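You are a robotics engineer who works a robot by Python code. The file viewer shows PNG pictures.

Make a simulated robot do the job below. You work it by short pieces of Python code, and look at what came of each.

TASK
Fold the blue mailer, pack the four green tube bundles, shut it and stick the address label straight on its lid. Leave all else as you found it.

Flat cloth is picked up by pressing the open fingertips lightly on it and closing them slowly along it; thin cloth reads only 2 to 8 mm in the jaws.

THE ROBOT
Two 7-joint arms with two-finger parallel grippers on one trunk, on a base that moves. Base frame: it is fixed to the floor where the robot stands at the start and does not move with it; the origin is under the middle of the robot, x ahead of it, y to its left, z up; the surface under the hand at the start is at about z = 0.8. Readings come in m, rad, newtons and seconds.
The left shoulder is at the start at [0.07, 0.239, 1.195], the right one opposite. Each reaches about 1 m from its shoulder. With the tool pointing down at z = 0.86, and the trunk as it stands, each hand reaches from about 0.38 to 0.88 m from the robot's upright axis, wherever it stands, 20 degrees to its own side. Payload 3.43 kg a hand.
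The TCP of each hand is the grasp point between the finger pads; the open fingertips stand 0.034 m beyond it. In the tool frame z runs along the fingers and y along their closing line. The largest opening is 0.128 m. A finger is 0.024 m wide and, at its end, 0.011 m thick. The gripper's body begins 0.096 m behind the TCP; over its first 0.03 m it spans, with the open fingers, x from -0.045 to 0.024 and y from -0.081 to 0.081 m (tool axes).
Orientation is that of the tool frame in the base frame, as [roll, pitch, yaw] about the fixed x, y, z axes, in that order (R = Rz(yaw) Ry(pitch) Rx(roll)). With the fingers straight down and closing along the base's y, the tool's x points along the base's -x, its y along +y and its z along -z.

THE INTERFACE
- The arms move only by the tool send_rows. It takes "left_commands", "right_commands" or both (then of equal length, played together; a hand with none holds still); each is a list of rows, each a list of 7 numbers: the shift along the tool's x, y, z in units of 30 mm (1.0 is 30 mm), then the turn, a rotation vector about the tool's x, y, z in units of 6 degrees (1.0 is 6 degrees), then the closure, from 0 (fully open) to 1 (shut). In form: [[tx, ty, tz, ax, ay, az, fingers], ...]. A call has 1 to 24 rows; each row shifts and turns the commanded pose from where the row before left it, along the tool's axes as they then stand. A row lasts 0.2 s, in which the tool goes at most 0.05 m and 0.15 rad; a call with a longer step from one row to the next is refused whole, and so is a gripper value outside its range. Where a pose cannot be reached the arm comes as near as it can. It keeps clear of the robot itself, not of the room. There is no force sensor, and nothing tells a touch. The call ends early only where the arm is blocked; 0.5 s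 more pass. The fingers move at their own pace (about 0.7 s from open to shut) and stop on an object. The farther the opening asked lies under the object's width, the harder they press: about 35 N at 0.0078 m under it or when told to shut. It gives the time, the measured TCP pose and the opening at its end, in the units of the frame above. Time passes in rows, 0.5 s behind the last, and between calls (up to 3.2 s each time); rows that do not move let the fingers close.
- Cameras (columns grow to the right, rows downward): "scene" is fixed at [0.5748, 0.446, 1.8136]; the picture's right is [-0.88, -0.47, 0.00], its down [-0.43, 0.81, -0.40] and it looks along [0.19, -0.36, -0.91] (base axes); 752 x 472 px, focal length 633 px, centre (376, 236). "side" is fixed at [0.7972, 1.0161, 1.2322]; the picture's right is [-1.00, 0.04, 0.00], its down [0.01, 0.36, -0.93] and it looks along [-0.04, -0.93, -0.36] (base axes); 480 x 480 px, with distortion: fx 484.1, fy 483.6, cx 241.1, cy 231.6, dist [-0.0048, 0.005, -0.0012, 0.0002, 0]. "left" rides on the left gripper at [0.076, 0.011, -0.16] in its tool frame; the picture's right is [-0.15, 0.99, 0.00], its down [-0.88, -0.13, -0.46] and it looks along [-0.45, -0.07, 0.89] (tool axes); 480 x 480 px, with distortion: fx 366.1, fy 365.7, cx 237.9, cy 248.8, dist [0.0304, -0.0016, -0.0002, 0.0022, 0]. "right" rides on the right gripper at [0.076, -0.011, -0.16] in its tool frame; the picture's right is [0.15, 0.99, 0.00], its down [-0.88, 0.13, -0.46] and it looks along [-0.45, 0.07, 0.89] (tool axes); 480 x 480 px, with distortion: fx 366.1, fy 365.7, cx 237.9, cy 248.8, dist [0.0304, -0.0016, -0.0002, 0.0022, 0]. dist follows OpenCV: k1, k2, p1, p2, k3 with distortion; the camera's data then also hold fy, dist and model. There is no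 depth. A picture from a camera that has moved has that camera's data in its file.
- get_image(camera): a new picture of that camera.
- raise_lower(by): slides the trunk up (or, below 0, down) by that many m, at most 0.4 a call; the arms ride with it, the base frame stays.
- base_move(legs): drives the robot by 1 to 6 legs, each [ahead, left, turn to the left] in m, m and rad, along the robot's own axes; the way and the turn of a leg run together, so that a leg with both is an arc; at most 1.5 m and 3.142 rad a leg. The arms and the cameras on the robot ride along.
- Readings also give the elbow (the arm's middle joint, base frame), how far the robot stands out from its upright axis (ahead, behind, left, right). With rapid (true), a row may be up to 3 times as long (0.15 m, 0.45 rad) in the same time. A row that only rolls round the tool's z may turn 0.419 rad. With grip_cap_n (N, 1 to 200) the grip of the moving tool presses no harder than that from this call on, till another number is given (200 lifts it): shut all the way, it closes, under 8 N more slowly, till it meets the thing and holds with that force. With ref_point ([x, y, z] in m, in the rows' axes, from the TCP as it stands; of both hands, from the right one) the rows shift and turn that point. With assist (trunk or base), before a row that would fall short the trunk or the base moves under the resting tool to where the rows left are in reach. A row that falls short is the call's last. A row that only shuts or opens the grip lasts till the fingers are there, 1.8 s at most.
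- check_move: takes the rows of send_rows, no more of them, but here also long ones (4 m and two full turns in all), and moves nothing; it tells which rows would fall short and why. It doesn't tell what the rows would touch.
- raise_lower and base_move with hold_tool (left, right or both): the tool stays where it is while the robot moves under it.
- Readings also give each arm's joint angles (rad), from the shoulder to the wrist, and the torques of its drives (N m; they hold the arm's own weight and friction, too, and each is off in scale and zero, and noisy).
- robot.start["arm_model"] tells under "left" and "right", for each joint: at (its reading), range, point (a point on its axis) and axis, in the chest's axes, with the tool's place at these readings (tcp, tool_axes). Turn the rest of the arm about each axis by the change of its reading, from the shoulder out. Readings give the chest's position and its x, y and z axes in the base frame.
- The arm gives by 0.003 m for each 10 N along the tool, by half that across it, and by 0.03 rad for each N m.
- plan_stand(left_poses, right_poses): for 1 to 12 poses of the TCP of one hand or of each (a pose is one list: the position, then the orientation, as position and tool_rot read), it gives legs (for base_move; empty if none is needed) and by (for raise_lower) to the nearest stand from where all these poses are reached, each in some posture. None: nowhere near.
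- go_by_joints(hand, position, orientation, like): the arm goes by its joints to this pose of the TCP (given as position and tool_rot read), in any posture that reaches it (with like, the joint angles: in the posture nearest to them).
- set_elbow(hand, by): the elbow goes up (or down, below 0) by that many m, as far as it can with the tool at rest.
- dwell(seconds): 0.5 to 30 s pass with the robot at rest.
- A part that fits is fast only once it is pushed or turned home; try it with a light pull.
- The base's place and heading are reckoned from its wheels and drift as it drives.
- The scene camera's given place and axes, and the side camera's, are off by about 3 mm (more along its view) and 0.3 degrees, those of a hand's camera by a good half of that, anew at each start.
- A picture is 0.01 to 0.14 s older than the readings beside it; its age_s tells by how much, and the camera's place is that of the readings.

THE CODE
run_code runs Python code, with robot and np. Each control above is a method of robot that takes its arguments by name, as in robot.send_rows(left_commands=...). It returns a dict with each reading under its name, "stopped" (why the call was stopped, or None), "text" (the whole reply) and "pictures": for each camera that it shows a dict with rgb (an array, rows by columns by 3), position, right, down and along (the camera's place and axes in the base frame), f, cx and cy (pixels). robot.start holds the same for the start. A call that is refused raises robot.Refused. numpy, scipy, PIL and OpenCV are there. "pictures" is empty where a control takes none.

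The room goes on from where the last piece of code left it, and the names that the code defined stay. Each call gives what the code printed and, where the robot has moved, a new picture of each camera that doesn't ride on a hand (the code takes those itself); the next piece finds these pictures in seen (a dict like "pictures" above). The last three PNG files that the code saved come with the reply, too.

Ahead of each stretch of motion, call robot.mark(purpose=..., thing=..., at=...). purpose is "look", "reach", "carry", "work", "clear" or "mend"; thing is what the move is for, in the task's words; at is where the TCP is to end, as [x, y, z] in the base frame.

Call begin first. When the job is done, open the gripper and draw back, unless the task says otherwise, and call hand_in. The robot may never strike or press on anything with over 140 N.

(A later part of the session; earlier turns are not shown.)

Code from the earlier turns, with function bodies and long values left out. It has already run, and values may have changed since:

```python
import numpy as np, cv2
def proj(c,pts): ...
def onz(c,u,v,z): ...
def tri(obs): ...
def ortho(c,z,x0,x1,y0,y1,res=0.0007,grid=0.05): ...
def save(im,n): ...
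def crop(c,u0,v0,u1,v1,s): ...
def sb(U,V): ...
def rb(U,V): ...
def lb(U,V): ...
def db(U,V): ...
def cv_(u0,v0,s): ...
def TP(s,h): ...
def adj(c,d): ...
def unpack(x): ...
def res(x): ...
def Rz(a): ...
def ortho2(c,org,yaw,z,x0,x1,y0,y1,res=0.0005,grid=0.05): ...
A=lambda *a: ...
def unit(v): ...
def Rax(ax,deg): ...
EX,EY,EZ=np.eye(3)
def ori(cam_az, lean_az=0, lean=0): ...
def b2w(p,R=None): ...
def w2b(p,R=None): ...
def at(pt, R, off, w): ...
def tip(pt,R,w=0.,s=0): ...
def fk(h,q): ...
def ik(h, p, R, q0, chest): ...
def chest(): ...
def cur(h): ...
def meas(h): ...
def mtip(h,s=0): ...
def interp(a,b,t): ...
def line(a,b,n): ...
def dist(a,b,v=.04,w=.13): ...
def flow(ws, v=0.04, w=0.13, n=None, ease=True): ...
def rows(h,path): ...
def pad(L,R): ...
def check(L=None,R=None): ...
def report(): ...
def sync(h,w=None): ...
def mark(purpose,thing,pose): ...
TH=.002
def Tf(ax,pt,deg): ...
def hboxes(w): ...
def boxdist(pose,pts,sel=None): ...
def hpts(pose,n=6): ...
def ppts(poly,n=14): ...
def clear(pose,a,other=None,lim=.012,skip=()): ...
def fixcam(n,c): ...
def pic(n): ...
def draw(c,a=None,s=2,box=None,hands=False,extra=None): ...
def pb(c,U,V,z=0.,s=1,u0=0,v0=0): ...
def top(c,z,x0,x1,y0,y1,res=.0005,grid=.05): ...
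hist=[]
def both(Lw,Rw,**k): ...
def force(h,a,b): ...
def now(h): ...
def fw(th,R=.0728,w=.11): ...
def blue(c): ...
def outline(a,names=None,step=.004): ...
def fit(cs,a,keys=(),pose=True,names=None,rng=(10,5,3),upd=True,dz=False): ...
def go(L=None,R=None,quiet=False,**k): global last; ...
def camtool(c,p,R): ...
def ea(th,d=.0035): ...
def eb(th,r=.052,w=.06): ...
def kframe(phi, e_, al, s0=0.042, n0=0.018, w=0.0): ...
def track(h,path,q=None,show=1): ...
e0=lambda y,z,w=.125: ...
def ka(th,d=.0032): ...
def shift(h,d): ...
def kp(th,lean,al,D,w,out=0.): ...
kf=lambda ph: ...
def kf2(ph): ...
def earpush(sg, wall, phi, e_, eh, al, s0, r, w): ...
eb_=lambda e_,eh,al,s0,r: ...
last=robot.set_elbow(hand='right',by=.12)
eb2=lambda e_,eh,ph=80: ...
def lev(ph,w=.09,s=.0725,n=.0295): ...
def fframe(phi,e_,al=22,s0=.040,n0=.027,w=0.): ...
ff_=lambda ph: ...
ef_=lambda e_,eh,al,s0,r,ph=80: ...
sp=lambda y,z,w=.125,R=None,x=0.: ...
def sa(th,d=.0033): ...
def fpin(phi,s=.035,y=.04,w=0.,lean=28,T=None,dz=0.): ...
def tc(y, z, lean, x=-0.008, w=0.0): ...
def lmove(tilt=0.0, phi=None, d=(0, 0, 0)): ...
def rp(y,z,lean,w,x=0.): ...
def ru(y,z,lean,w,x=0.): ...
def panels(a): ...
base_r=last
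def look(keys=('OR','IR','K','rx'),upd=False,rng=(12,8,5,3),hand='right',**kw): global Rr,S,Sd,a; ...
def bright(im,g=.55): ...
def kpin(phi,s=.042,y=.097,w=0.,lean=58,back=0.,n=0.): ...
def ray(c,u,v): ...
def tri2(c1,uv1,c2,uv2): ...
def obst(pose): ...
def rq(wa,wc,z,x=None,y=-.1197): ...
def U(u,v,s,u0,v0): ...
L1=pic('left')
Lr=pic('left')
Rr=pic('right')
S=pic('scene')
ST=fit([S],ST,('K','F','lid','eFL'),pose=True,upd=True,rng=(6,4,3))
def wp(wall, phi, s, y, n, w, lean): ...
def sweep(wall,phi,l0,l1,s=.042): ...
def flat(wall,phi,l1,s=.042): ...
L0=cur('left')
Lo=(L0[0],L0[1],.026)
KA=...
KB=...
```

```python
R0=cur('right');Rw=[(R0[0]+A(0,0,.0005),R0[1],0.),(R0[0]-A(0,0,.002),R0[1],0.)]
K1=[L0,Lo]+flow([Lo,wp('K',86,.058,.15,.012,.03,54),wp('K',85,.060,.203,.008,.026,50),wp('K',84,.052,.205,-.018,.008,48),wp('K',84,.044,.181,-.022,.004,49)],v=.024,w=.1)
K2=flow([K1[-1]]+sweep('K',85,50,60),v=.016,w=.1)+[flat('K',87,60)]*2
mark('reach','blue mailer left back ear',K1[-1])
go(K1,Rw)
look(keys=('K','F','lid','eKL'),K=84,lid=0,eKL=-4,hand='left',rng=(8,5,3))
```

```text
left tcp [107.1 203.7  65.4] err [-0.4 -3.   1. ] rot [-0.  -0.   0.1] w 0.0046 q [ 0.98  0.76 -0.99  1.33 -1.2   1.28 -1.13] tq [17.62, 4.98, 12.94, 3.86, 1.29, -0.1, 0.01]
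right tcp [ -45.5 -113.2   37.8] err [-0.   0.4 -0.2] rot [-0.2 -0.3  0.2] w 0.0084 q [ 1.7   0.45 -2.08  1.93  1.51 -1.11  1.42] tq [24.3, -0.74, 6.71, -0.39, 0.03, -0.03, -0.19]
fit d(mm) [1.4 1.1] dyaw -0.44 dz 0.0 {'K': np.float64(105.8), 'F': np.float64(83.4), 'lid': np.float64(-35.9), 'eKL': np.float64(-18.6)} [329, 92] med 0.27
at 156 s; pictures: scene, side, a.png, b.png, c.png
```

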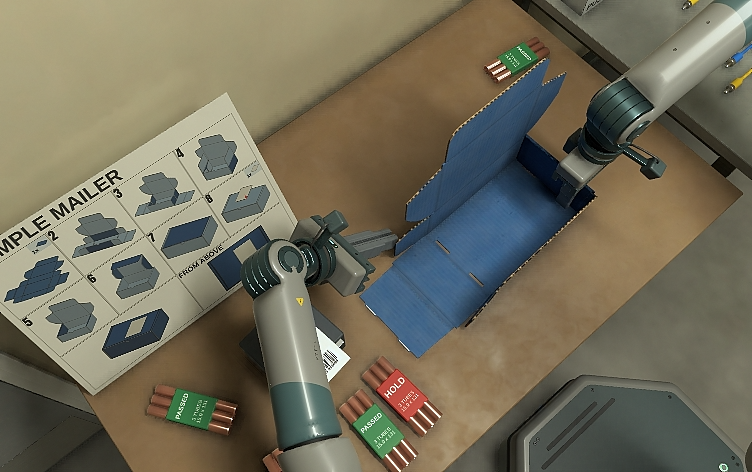

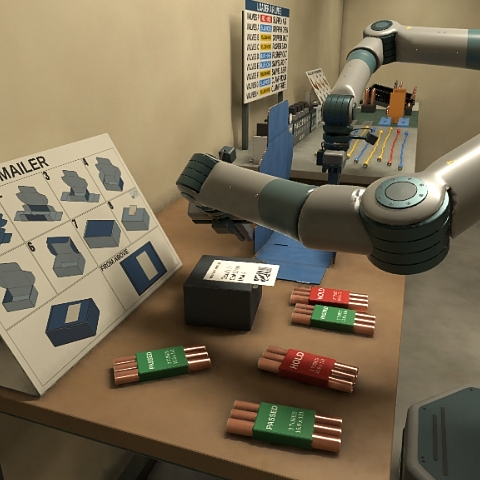

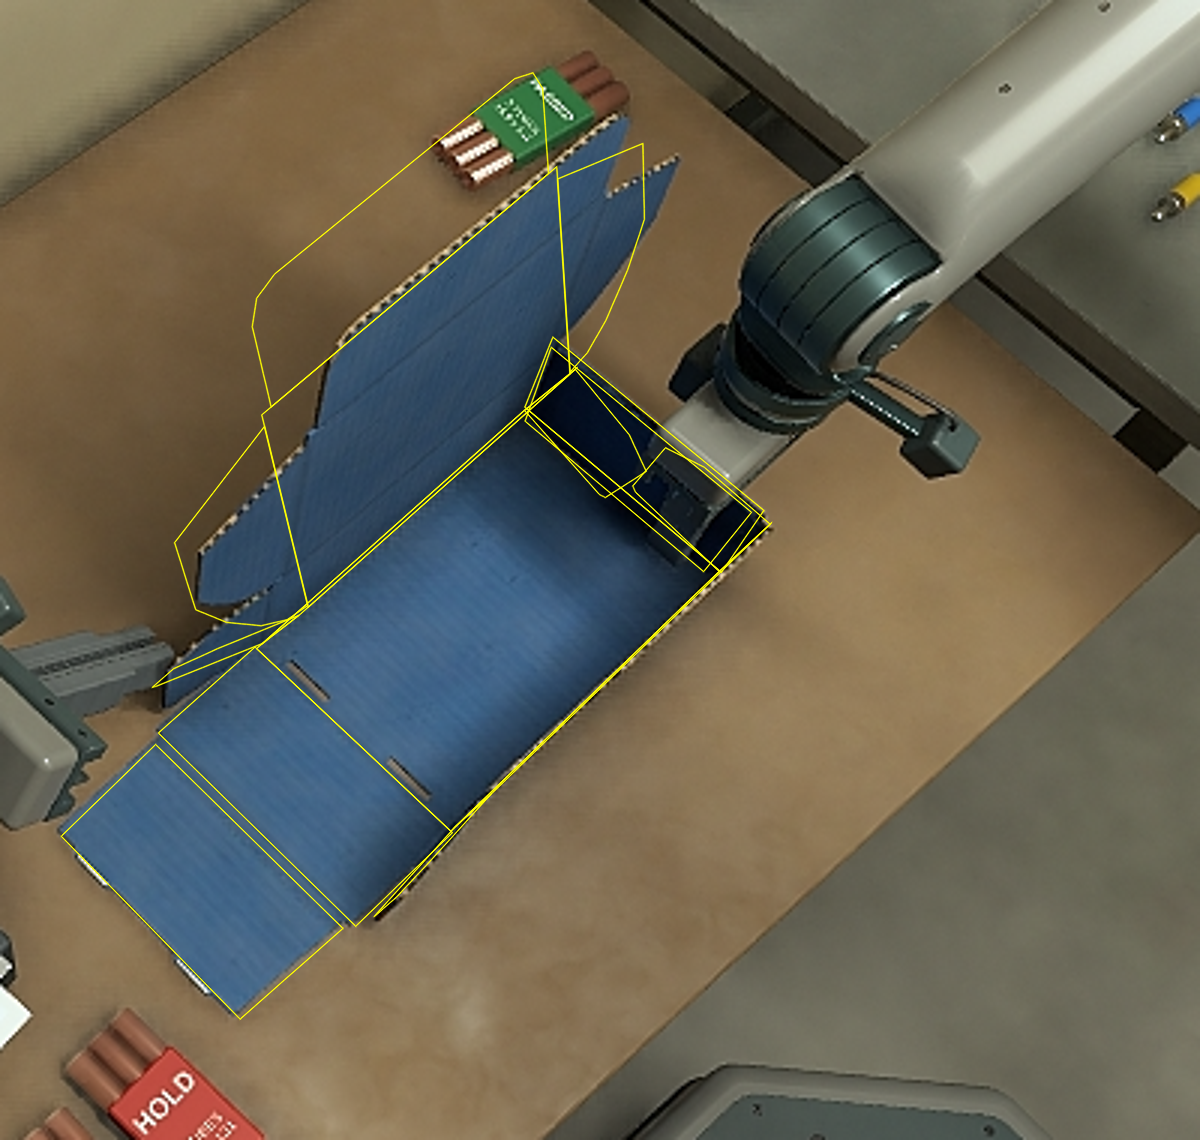

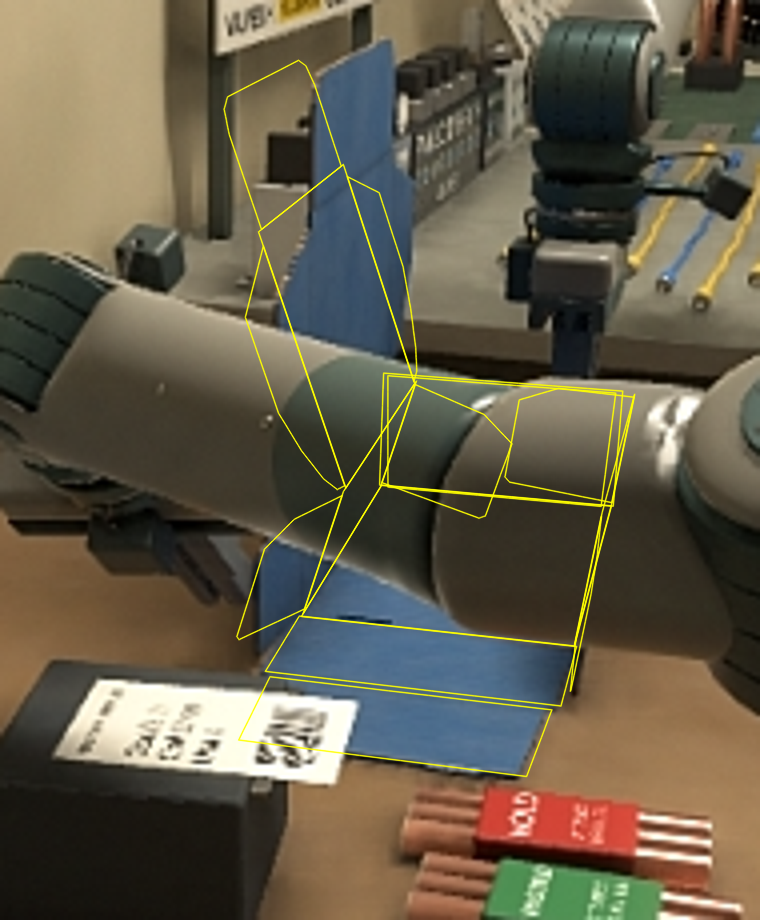

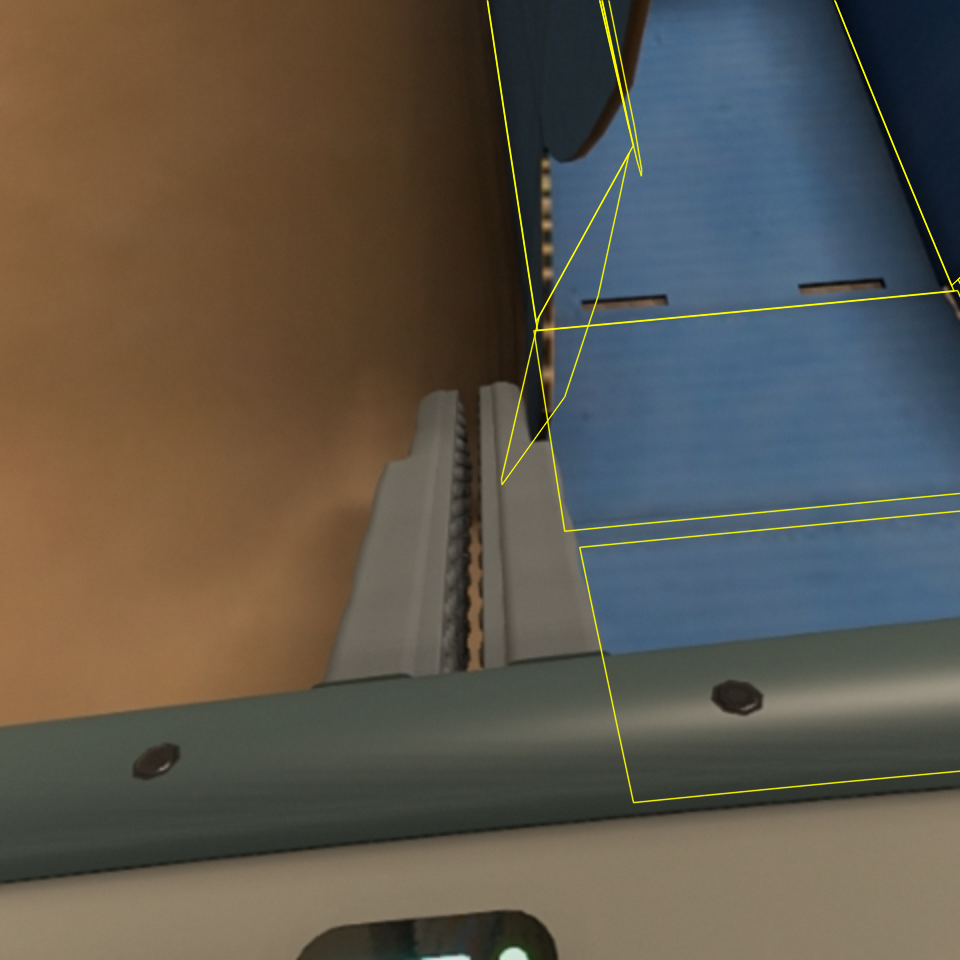

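```python
ST.update(K=90,lid=0,eKL=-4)
a=fit([S],ST,('K','F'),pose=True,upd=False,rng=(6,4,3))
K2=flow([cur('left')]+sweep('K',88.5,50,60),v=.016,w=.1)+[flat('K',89,60)]*2
mark('work','blue mailer left back ear',K2[-1])
go(K2,None,grip_cap_n=16)
look(keys=('K','F'),K=90,lid=0,eKL=170,hand='left',rng=(6,4,3))
```

```text
fit d(mm) [1.3 0.8] dyaw -0.55 dz 0.0 {'K': np.float64(90.2), 'F': np.float64(83.8)} [420] med 0.38
left tcp [ 75.9 102.4  61. ] err [-0.6 -4.   1. ] rot [-0.1 -0.  -0.3] w 0.0282 q [ 0.84  0.7  -0.94  1.51 -1.2   1.04 -1.13] tq [17.35, 4.44, 12.64, 4.81, 1.23, -0.28, 0.01]
right tcp [ -45.2 -113.5   37.7] err [ 0.3  0.1 -0.3] rot [-0.1 -0.3 -0.2] w 0.0084 q [ 1.7   0.45 -2.08  1.93  1.51 -1.11  1.42] tq [24.78, -2.01, 6.85, 1.04, -0.43, -0.14, 0.17]
fit d(mm) [2.6 0.5] dyaw -0.94 dz 0.0 {'K': np.float64(90.3), 'F': np.float64(84.4)} [371, 219] med 0.5
at 159 s; pictures: scene, side, a.png, b.png, c.png
```

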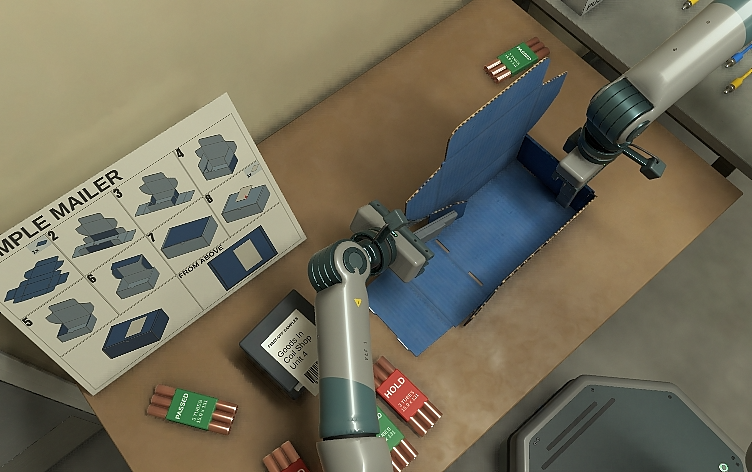

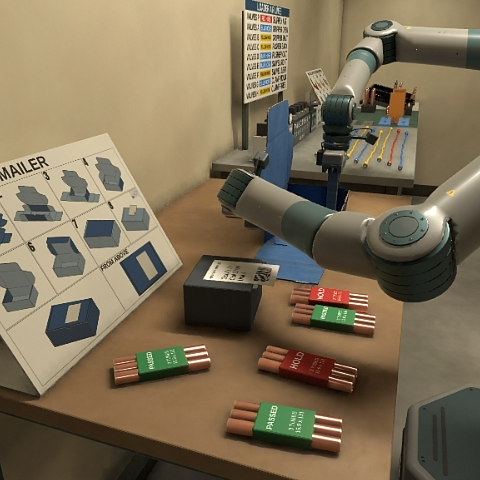

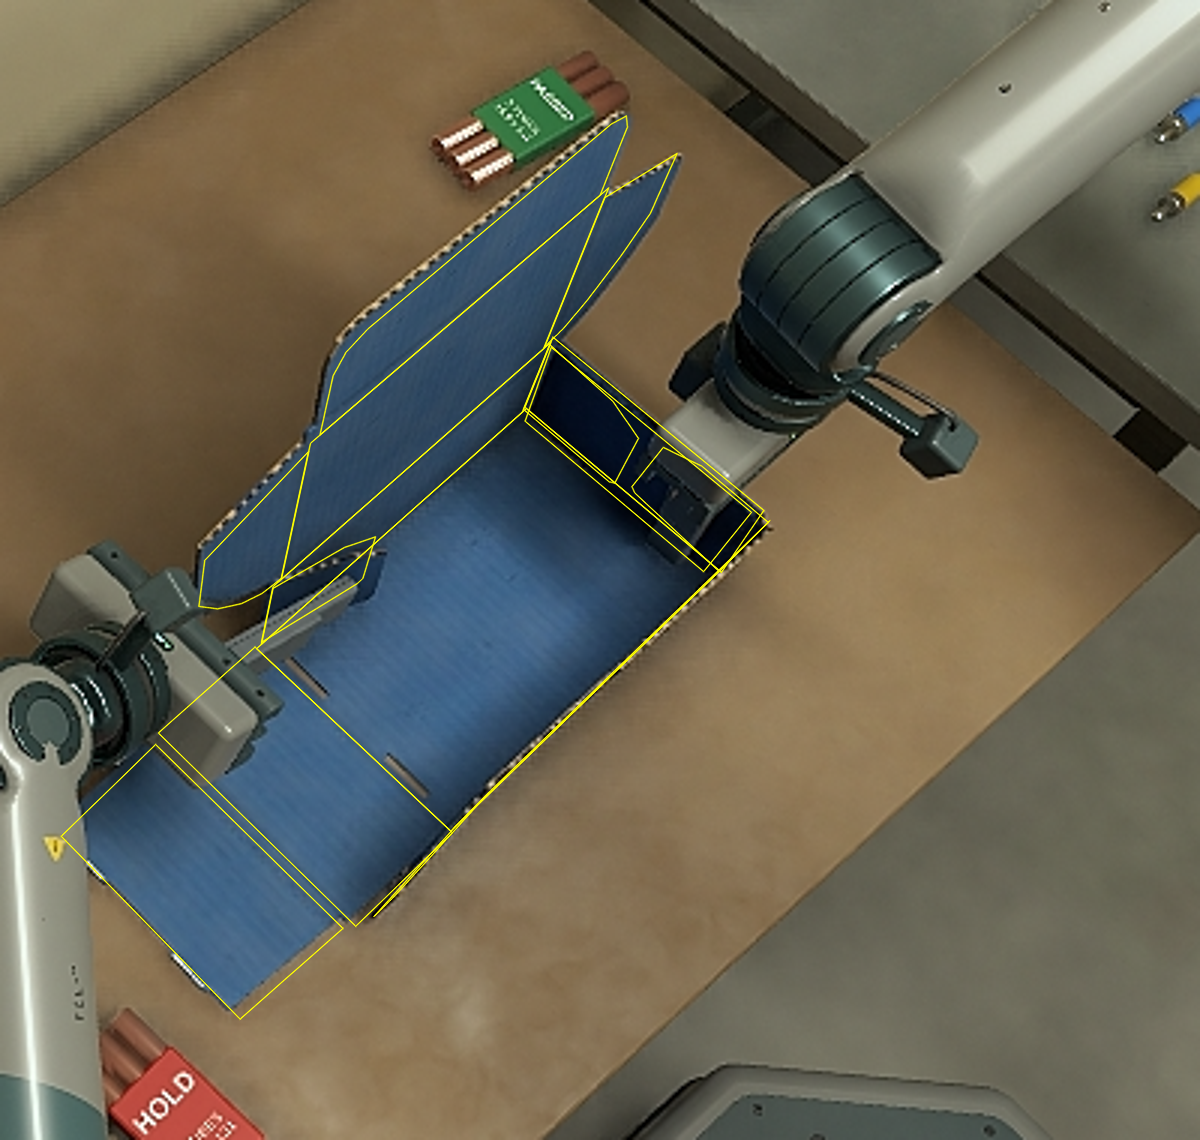

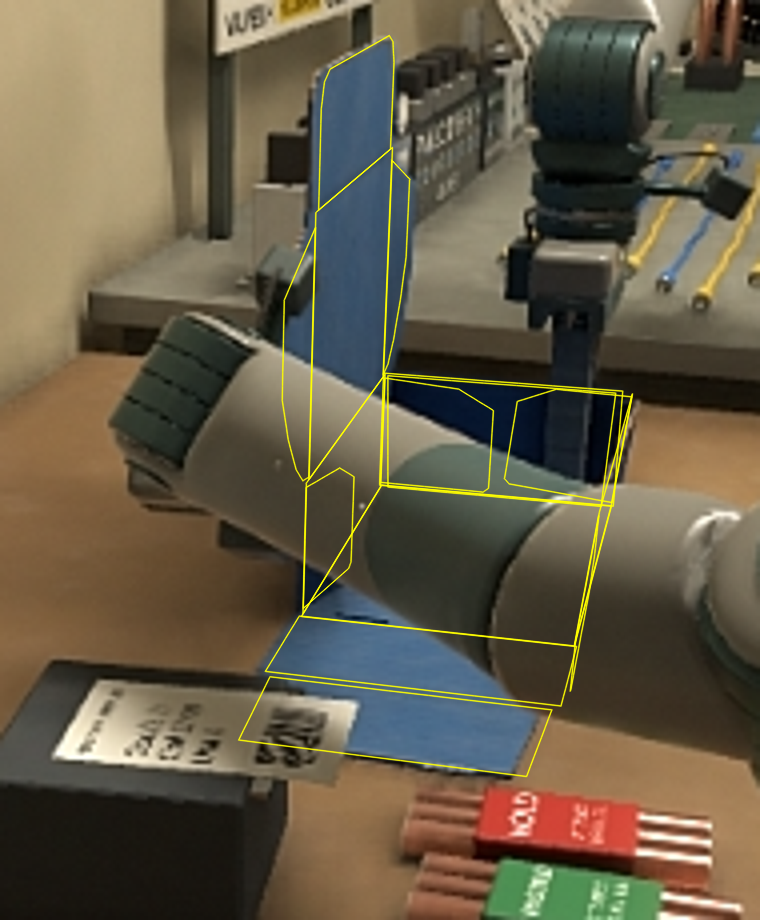

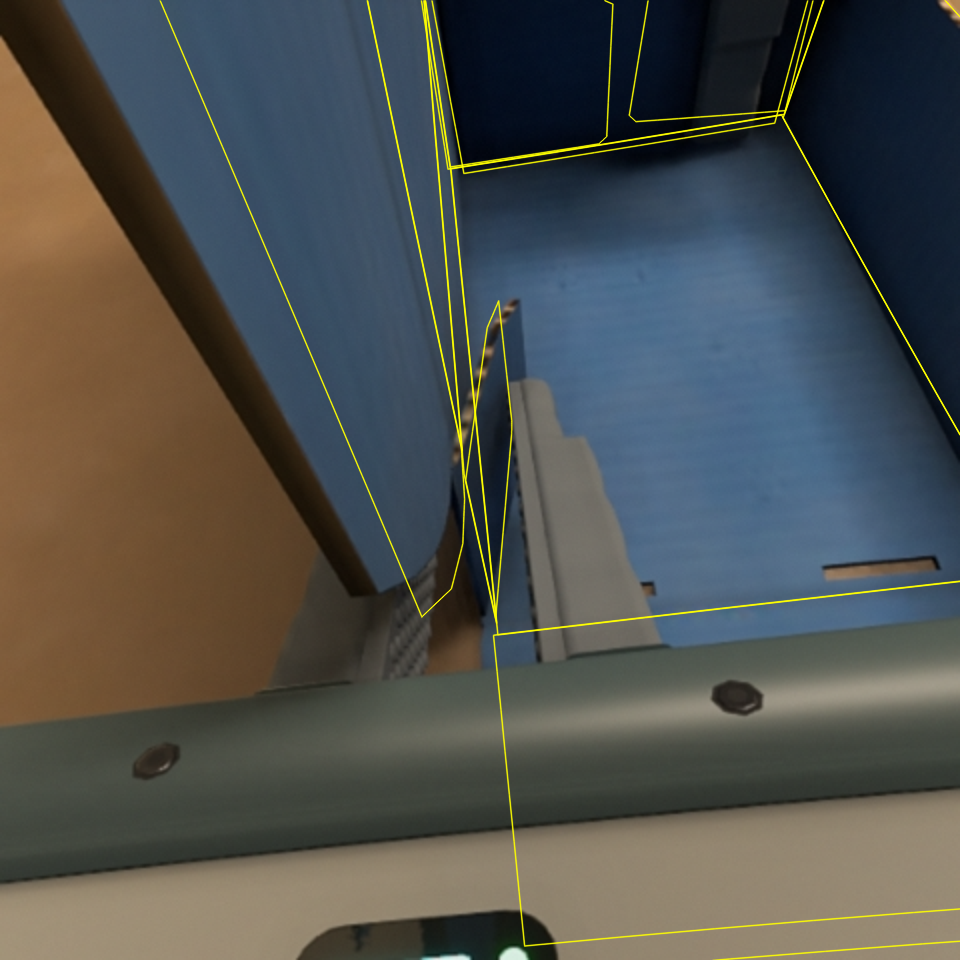

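```python
r=robot.get_image(camera='left');print(r['text'][:420])
Lr=fixcam('left',r['pictures']['left']);save(bright(crop(Lr,120,100,360,360,4)),'a.png')
S=pic('scene');a=fit([S],ST,('K','F'),pose=True,upd=False,rng=(6,4,3))
```

```text
taken
fit d(mm) [2.5 0.4] dyaw -0.99 dz 0.0 {'K': np.float64(90.3), 'F': np.float64(83.8)} [356] med 0.38
at 160 s; pictures: a.png
```

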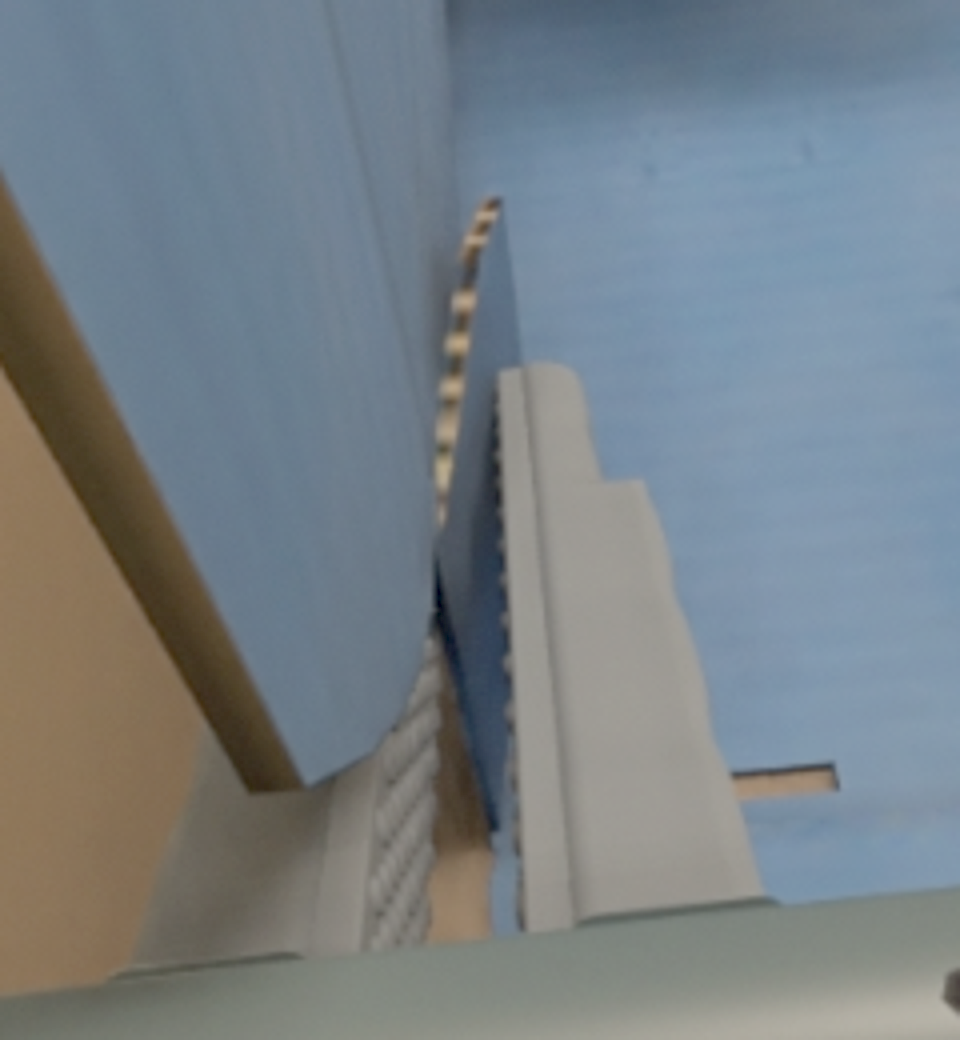

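```python
ST=fit([S],ST,('K','F'),pose=True,upd=True,rng=(6,4,3))
L0=cur('left');L0=(L0[0],L0[1],.016)
KB=flow([L0,wp('K',89,.042,.084,.026,.036,59),wp('K',89,.044,.110,.046,.058,56),wp('K',89,.05,.152,.054,.05,50),tip([-.02,.20,.056],ori(-90,90,46),.02),wp('F',85,.052,.207,-.010,.006,45),wp('F',85,.044,.183,-.026,.004,45)],v=.026,w=.1)
fl=wp('F',86,.042,.077,.009,.011,45)
KC=flow([KB[-1]]+sweep('F',84,45,45),v=.017,w=.1)+[(fl[0],fl[1],.007)]
mark('work','blue mailer left front ear',KC[-1])
go(KB+KC,None,grip_cap_n=200)
look(keys=('K','F','eKL'),K=90,lid=0,eKL=82,eFL=168,hand='left',rng=(6,4,3))
```

```text
fit d(mm) [2.5 0.4] dyaw -0.99 dz 0.0 {'K': np.float64(90.3), 'F': np.float64(83.8)} [356] med 0.38
left tcp [-78.2 102.7  69.4] err [-0.4  1.6  2.3] rot [ 0.  -0.2  0.1] w 0.0085 q [ 0.82  0.91 -1.07  2.14 -1.7   0.96 -0.54] tq [13.27, 1.13, 13.31, 6.37, 1.29, -1.75, 0.03]
right tcp [ -45.7 -119.1   38.9] err [ 0.2 -4.4  0.9] rot [ 0.  -0.1 -0.5] w 0.0084 q [ 1.7   0.46 -2.08  1.93  1.51 -1.11  1.42] tq [22.57, -5.98, 9.83, 2.54, 0.46, 1.81, -0.48]
fit d(mm) [ 2.  -4.5] dyaw -0.43 dz 0.0 {'K': np.float64(90.5), 'F': np.float64(83.8), 'eKL': np.float64(82.0)} [384, 272] med 0.41
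at 165 s; pictures: scene, side, a.png, b.png, c.png
```

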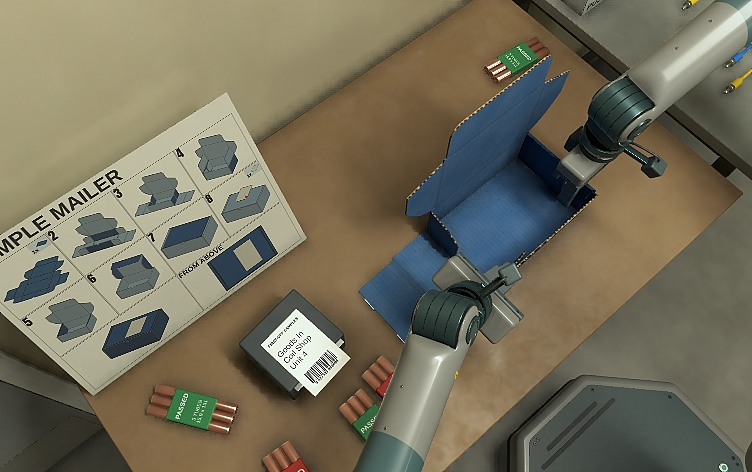

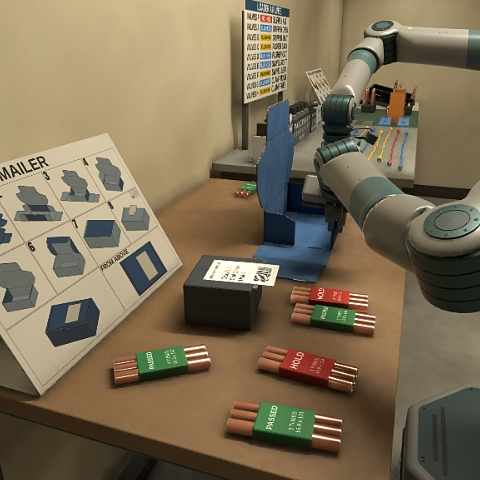

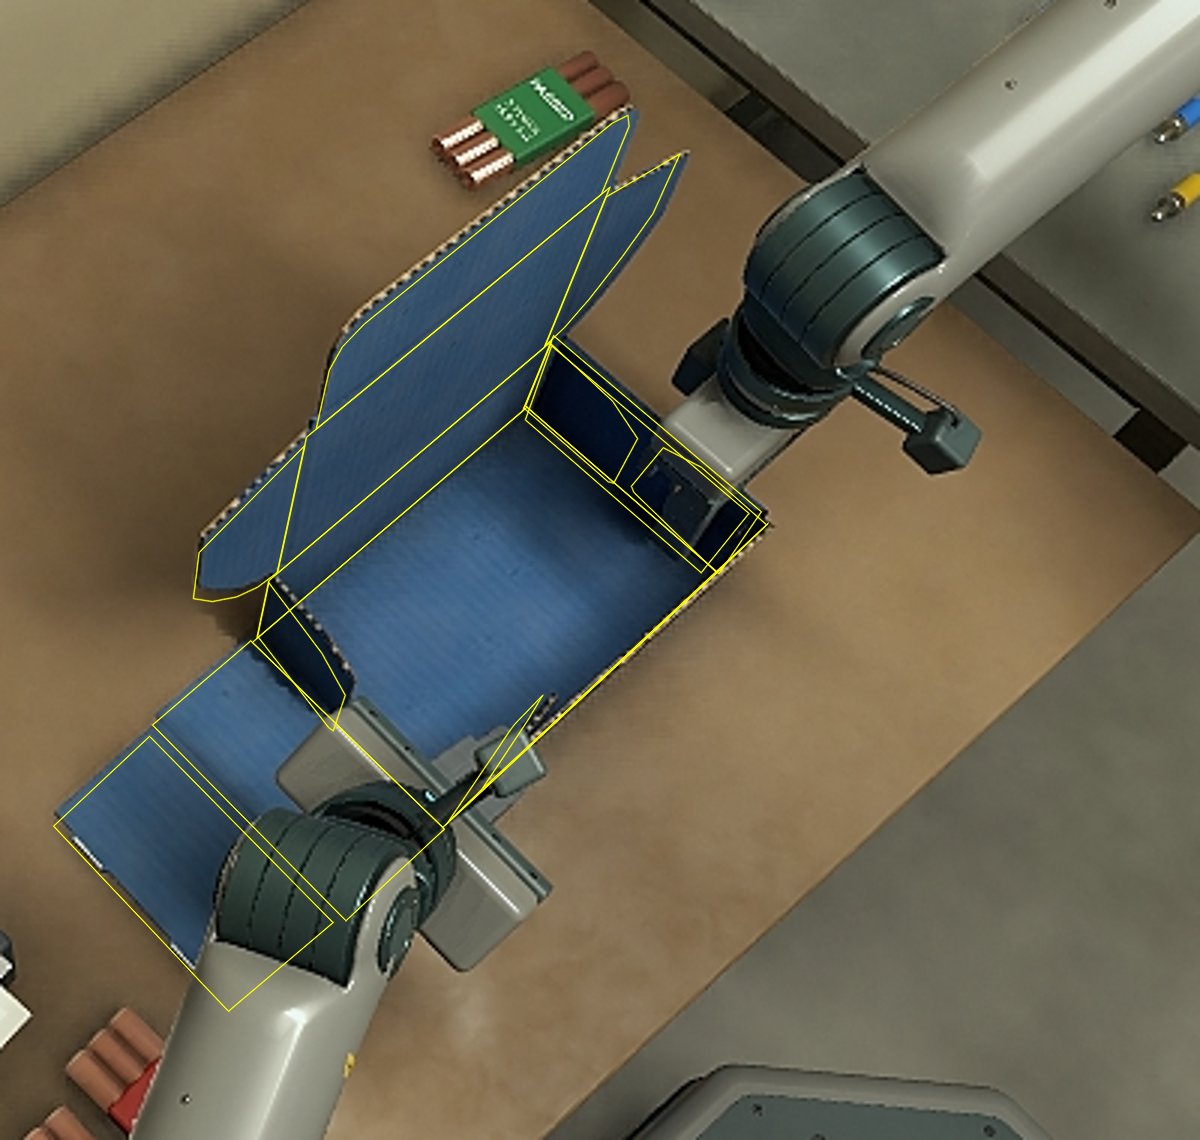

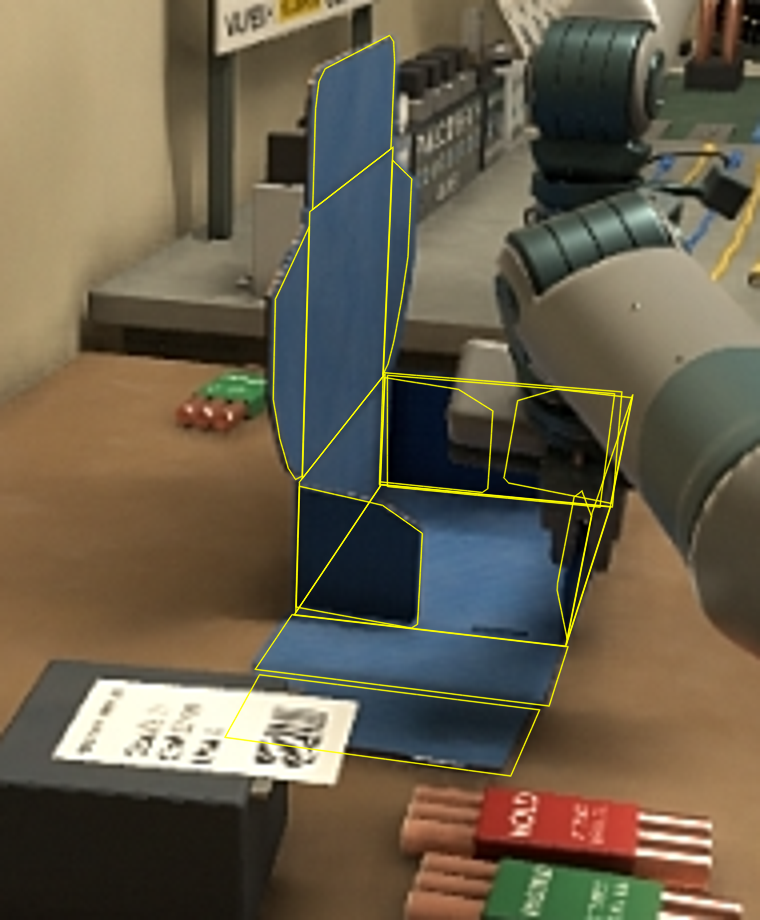

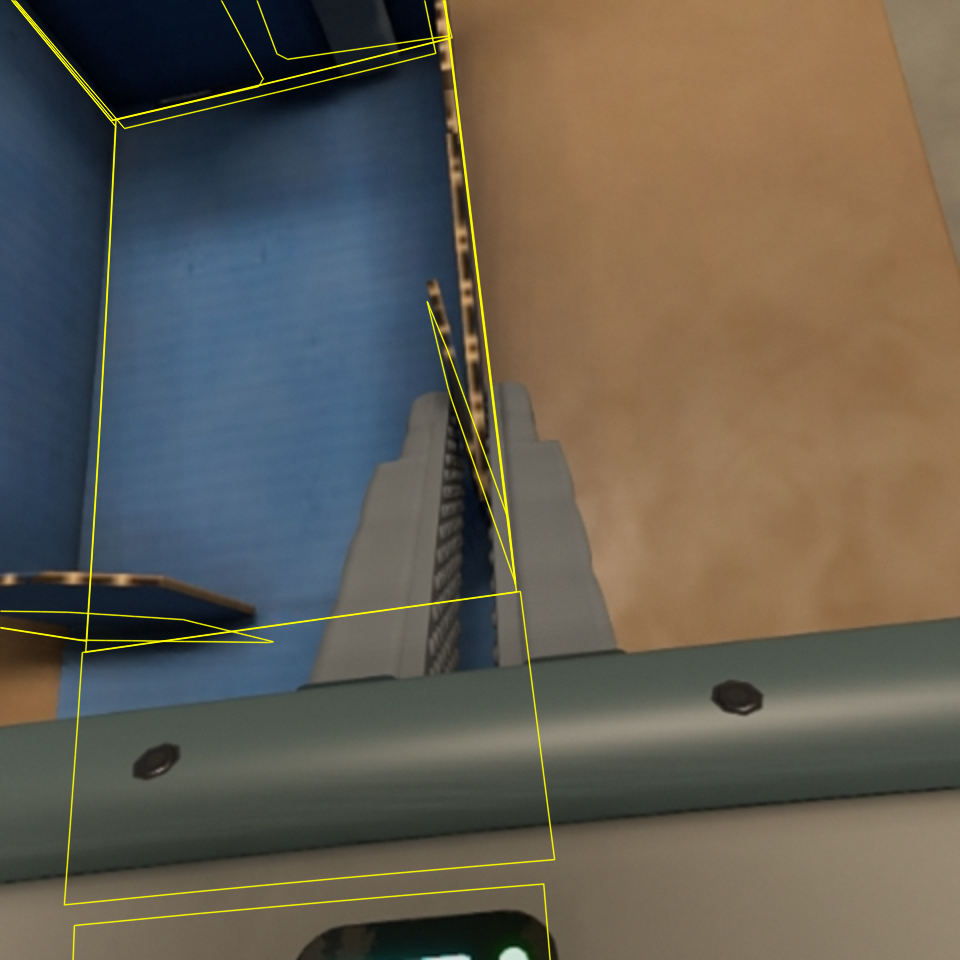

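```python
L0=cur('left');R0=cur('right')
yr=R0[0][1]+.0042-.001;print(R0[0],yr)
RP=ori(180,100,36)
def pr(dz,x=.03,dy=0.): return at([x,yr+dy,.083+dz],RP,[0,.003*np.sign(RP[1,1]),.034],0.)
ST.update(eKL=85,eFL=86,K=90.3,F=84)
Lw=flow([(L0[0],L0[1],.009),wp('F',85,.046,.086,.028,.036,45),wp('F',85,.066,.104,.042,.054,44),wp('F',85,.098,.10,.045,.045,42),tip([-.02,.03,.112],interp(L0,pr(0),.55)[1],.015),pr(.022,.022,.02),pr(.006)],v=.03,w=.12)
for p in Lw: print((p[0]*1000).round(),round(p[2],3),clear(p,ST,R0,lim=.012),obst(p))
check(Lw);q=track('left',Lw[::4]+[pr(-.01)])
```

```text
[-0.04592072 -0.11476078  0.038     ] -0.11156077737552528
[-72. 115.  75.] 0.04 {'F': ('tip+', np.float64(7.3)), 'eFL': ('fin-', np.float64(-3.3)), 'hand': ('tip-', 137), 'zmin': np.float64(40.0)} {'board': 241, 'disp': 135}
[-69. 127. 100.] 0.052 {'F': ('tip+', np.float64(8.1)), 'eFL': ('tip-', np.float64(-1.1)), 'hand': ('tip-', 137), 'zmin': np.float64(64.0)} {'board': 249, 'disp': 148}
[-65. 122. 126.] 0.045 {'F': ('tip+', np.float64(11.9)), 'hand': ('tip-', 126), 'zmin': np.float64(89.8)} {'board': 261, 'disp': 176}
[-60. 116. 130.] 0.041 {'hand': ('tip-', 117), 'zmin': np.float64(91.5)} {'board': 262, 'disp': 185}
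[-55. 109. 133.] 0.037 {'hand': ('tip-', 107), 'zmin': np.float64(92.8)} {'board': 264, 'disp': 190}
[-49. 101. 135.] 0.033 {'hand': ('tip-', 97), 'zmin': np.float64(94.0)} {'board': 268, 'disp': 190}
[-43.  91. 136.] 0.029 {'hand': ('tip-', 86), 'zmin': np.float64(95.0)} {'board': 274, 'disp': 189}
[-36.  80. 137.] 0.024 {'hand': ('tip-', 75), 'zmin': np.float64(95.9)} {'board': 283, 'disp': 189}
[-30.  68. 138.] 0.02 {'hand': ('tip-', 64), 'zmin': np.float64(96.8)} {'board': 293, 'disp': 191}
[-24.  56. 138.] 0.016 {'hand': ('tip-', 52), 'zmin': np.float64(97.7)} {'board': 303, 'disp': 196}
[-18.  42. 138.] 0.013 {'hand': ('tip-', 39), 'zmin': np.float64(98.4)} {'board': 300, 'disp': 206}
[-11.  24. 138.] 0.011 {'hand': ('tip-', 24), 'zmin': np.float64(99.1)} {'board': 295, 'disp': 222}
[ -5.   4. 138.] 0.009 {'hand': ('tip-', 10), 'zmin': np.float64(99.8)} {'board': 293, 'disp': 241}
[  1. -18. 137.] 0.006 {'hand': ('tip-', -4), 'zmin': np.float64(100.6)} {'board': 295, 'disp': 263}
[  8. -41. 136.] 0.004 {'hand': ('fin-', -8), 'zmin': np.float64(101.1)} {'board': 300, 'disp': 286}
[ 15. -63. 135.] 0.001 {'hand': ('fin+', -4), 'zmin': np.float64(100.0)} {'board': 307, 'disp': 311}
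[ 22. -85. 128.] 0.0 {'hand': ('body', -11), 'zmin': np.float64(92.8)} {'board': 314, 'disp': 330}
[ 26. -94. 118.] 0.0 {'OR': ('tip+', np.float64(10.7)), 'IR': ('tip+', np.float64(7.0)), 'hand': ('body', -12), 'zmin': np.float64(83.1)} {'board': 315, 'disp': 336}
every row is in reach
0 [ 0.82  0.93 -1.06  2.12 -1.66  0.96 -0.6 ] 0.0 elbow [-0.27  0.57  0.22]
1 [ 0.98  0.89 -1.04  2.12 -1.61  1.11 -0.73] 0.0 elbow [-0.23  0.55  0.24]
2 [ 1.05  0.77 -1.09  2.04 -1.65  1.16 -1.13] 0.0 elbow [-0.19  0.51  0.24]
3 [ 1.13  0.6  -1.17  1.94 -1.74  1.18 -1.49] 0.0 elbow [-0.15  0.45  0.25]
4 [ 1.2   0.39 -1.27  1.78 -1.84  1.16 -1.8 ] 0.0 elbow [-0.11  0.37  0.26]
5 [ 1.17  0.37 -1.29  1.73 -1.87  1.12 -1.82] 0.0 elbow [-0.11  0.36  0.24]
at 165 s; pictures: scene, side
```

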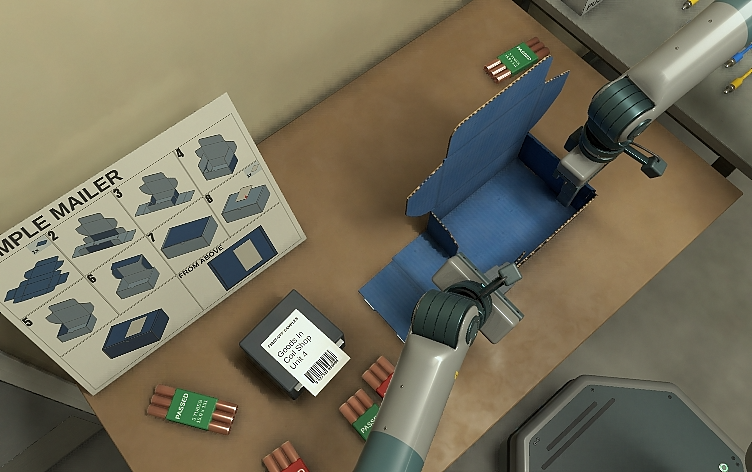

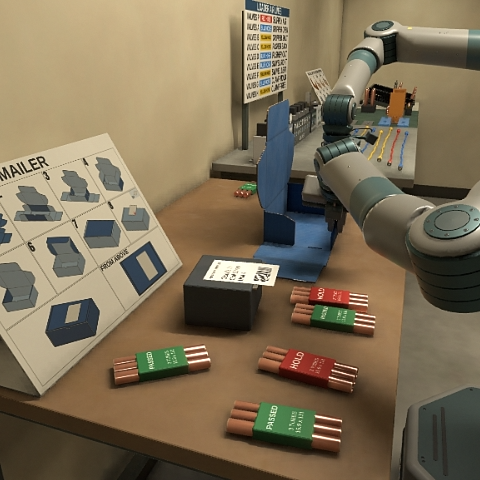

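```python
res=[]
for x0 in(.03,.04,.05):
  for ln in(40,46,52):
    for az in(90,97,104):
      for ca in(180,195):
        R_=ori(ca,az,ln);p=tip([x0,-.112,.085],R_);c=clear(p,ST,R0,lim=.1,skip=('OR','IR','eKR','eFR'))
        m=min(v[1] for k,v in c.items() if k not in('hand','zmin'))
        res.append((min(m,c['hand'][1]),x0,ln,az,ca,m,c['hand']))
for r in sorted(res,reverse=True)[:12]: print(r)
```

```text
(1, 0.03, 52, 97, 180, np.float64(10.3), ('body', 1))
(0, 0.04, 52, 97, 180, np.float64(0.4), ('body', 0))
(-1, 0.04, 52, 104, 195, np.float64(3.5), ('body', -1))
(-1, 0.04, 46, 104, 195, np.float64(0.5), ('body', -1))
(-1, 0.04, 40, 97, 180, np.float64(-0.8), ('body', -1))
(np.float64(-1.3), 0.03, 52, 97, 195, np.float64(-1.3), ('fin+', 4))
(-2, 0.04, 52, 104, 180, np.float64(9.9), ('body', -2))
(-2, 0.04, 46, 97, 180, np.float64(-0.1), ('body', -2))
(np.float64(-2.6), 0.04, 40, 104, 195, np.float64(-2.6), ('body', -1))
(-3, 0.05, 40, 104, 180, np.float64(-2.1), ('body', -3))
(np.float64(-3.3), 0.03, 46, 97, 195, np.float64(-3.3), ('body', 4))
(-4, 0.05, 52, 104, 180, np.float64(-0.1), ('body', -4))
at 165 s; pictures: none, as the robot has not moved
```

```python
def rtilt(t,xt,zt=.008,w=0.): return tip([xt,R0[0][1],zt],ori(180,180,t),w)
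for RR,nm in((R0,'now'),(rtilt(20,-.028,.010),'20')):
  print(nm,clear(RR,ST,lim=.012,skip=('OR','IR','eKR','eFR')))
  res=[];hp=hpts(RR,7);PP=np.concatenate([ppts(v,8) for k,v in panels(ST).items() if k in('K','lid','tuck','F','dR')])
  for x0 in(.015,.03,.045):
    for ln in(30,38,46):
      for az in(85,95,105,115):
        for ca in(165,180,200,220,245,270):
          p=tip([x0,-.112,.085],ori(ca,az,ln));h=boxdist(p,hp).min();m=boxdist(p,PP).min()
          res.append((round(min(h,m)*1000),x0,ln,az,ca,round(h*1000),round(m*1000)))
  for r in sorted(res,reverse=True)[:7]: print(r)
```

```text
now {'base': ('tip-', np.float64(3.0)), 'zmin': np.float64(4.0)}
(-5, 0.03, 46, 95, 180, -5, 7)
(-5, 0.015, 46, 95, 180, -5, 22)
(-5, 0.015, 38, 85, 180, -5, -5)
(-6, 0.045, 46, 105, 200, 7, -6)
(-6, 0.03, 46, 105, 200, -6, 6)
(-7, 0.045, 46, 105, 180, -7, 6)
(-7, 0.045, 46, 95, 180, 6, -7)
20 {'base': ('tip+', np.float64(4.9)), 'zmin': np.float64(5.9)}
(22, 0.015, 46, 95, 180, 24, 22)
(21, 0.03, 46, 105, 180, 22, 21)
(20, 0.015, 38, 95, 180, 26, 20)
(18, 0.03, 38, 105, 180, 22, 18)
(16, 0.045, 46, 115, 180, 16, 19)
(12, 0.015, 38, 105, 180, 12, 33)
(10, 0.03, 38, 115, 180, 10, 30)
at 165 s; pictures: none, as the robot has not moved
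```

```python
RP=ori(180,95,44)
def pr(dz,x=.05,dy=0.): return at([x,yr+dy,.083+dz],RP,[0,.005*np.sign(RP[1,1]),.034],0.)
Lw=flow([(L0[0],L0[1],.009),wp('F',85,.046,.086,.028,.036,45),wp('F',85,.066,.102,.040,.052,44),wp('F',85,.098,.10,.045,.045,42),tip([.0,.04,.108],interp(L0,pr(0),.7)[1],.015),pr(.02,.040,.085),pr(.014,.049,.025),pr(.007)],v=.03,w=.12)
for p in Lw[6:]: print((p[0]*1000).round(),round(p[2],3),clear(p,ST,R0,lim=.012))
t=check(Lw+[pr(-.015)])
if 'every row' in t:
    mark('reach','blue mailer right wall ridge',Lw[-1])
    go(Lw,None)
    look(keys=('K','F','lid'),K=90,lid=0,hand='left',rng=(6,4,3))
    print(mtip('left',0),mtip('right',0))
```

```text
[-41. 105. 131.] 0.032 {'hand': ('tip-', 99), 'zmin': np.float64(88.9)}
[-34.  99. 131.] 0.029 {'hand': ('tip-', 92), 'zmin': np.float64(89.1)}
[-27.  92. 132.] 0.026 {'hand': ('tip-', 85), 'zmin': np.float64(89.6)}
[-20.  84. 132.] 0.022 {'hand': ('tip-', 77), 'zmin': np.float64(90.3)}
[-12.  76. 132.] 0.019 {'hand': ('tip-', 70), 'zmin': np.float64(91.3)}
[ -4.  67. 132.] 0.016 {'tuck': ('body', np.float64(8.3)), 'hand': ('tip-', 62), 'zmin': np.float64(92.5)}
[  4.  56. 132.] 0.012 {'tuck': ('body', np.float64(5.9)), 'hand': ('tip-', 53), 'zmin': np.float64(94.0)}
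[ 15.  41. 132.] 0.009 {'lid': ('body', np.float64(9.6)), 'tuck': ('body', np.float64(2.3)), 'hand': ('tip-', 42), 'zmin': np.float64(95.6)}
[ 26.  23. 132.] 0.005 {'lid': ('body', np.float64(4.7)), 'tuck': ('body', np.float64(-0.3)), 'dL': ('body', np.float64(10.9)), 'hand': ('tip-', 33), 'zmin': np.float64(97.3)}
[ 35.   2. 131.] 0.001 {'lid': ('body', np.float64(0.4)), 'tuck': ('wrist', np.float64(-1.1)), 'dL': ('body', np.float64(2.6)), 'hand': ('tip-', 30), 'zmin': np.float64(98.2)}
[ 41. -22. 130.] 0.0 {'lid': ('body', np.float64(-5.7)), 'tuck': ('wrist', np.float64(-5.8)), 'dL': ('body', np.float64(-5.4)), 'hand': ('fin-', 26), 'zmin': np.float64(97.3)}
[ 45. -51. 127.] 0.0 {'lid': ('wrist', np.float64(-10.5)), 'tuck': ('wrist', np.float64(-10.3)), 'dL': ('wrist', np.float64(-4.3)), 'hand': ('body', 19), 'zmin': np.float64(94.3)}
[ 47. -79. 122.] 0.0 {'lid': ('wrist', np.float64(-12.2)), 'tuck': ('wrist', np.float64(-12.0)), 'hand': ('body', 11), 'zmin': np.float64(89.1)}
[ 48. -92. 118.] 0.0 {'lid': ('wrist', np.float64(-12.6)), 'tuck': ('wrist', np.float64(-12.2)), 'OR': ('tip+', np.float64(11.7)), 'IR': ('tip+', np.float64(7.6)), 'hand': ('body', 11), 'zmin': np.float64(85.1)}
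every row is in reach
left tcp [ 44.2 -94.9 119.3] err [-3.6 -3.3  1.4] rot [-0.1 -0.1  0.2] w 0.0002 q [ 1.1   0.39 -1.16  1.69 -1.77  1.08 -1.96] tq [19.5, 0.24, 13.86, 3.61, 0.59, -0.4, -0.04]
right tcp [ -46.4 -117.1   39.9] err [-0.5 -2.3  1.9] rot [-0.  -0.2 -0. ] w 0.0084 q [ 1.7   0.45 -2.08  1.93  1.51 -1.11  1.42] tq [23.68, 0.17, 7.95, -0.26, -0.11, 0.12, -0.39]
fit d(mm) [-0.7 -1. ] dyaw 0.27 dz -0.0 {'K': np.float64(91.3), 'F': np.float64(83.4), 'lid': np.float64(-6.6)} [387, 264] med 0.38
[ 0.04642626 -0.11848609  0.09488114] [-0.04630874 -0.11709016  0.00590016]
at 170 s; pictures: scene, side, a.png, b.png, c.png
```

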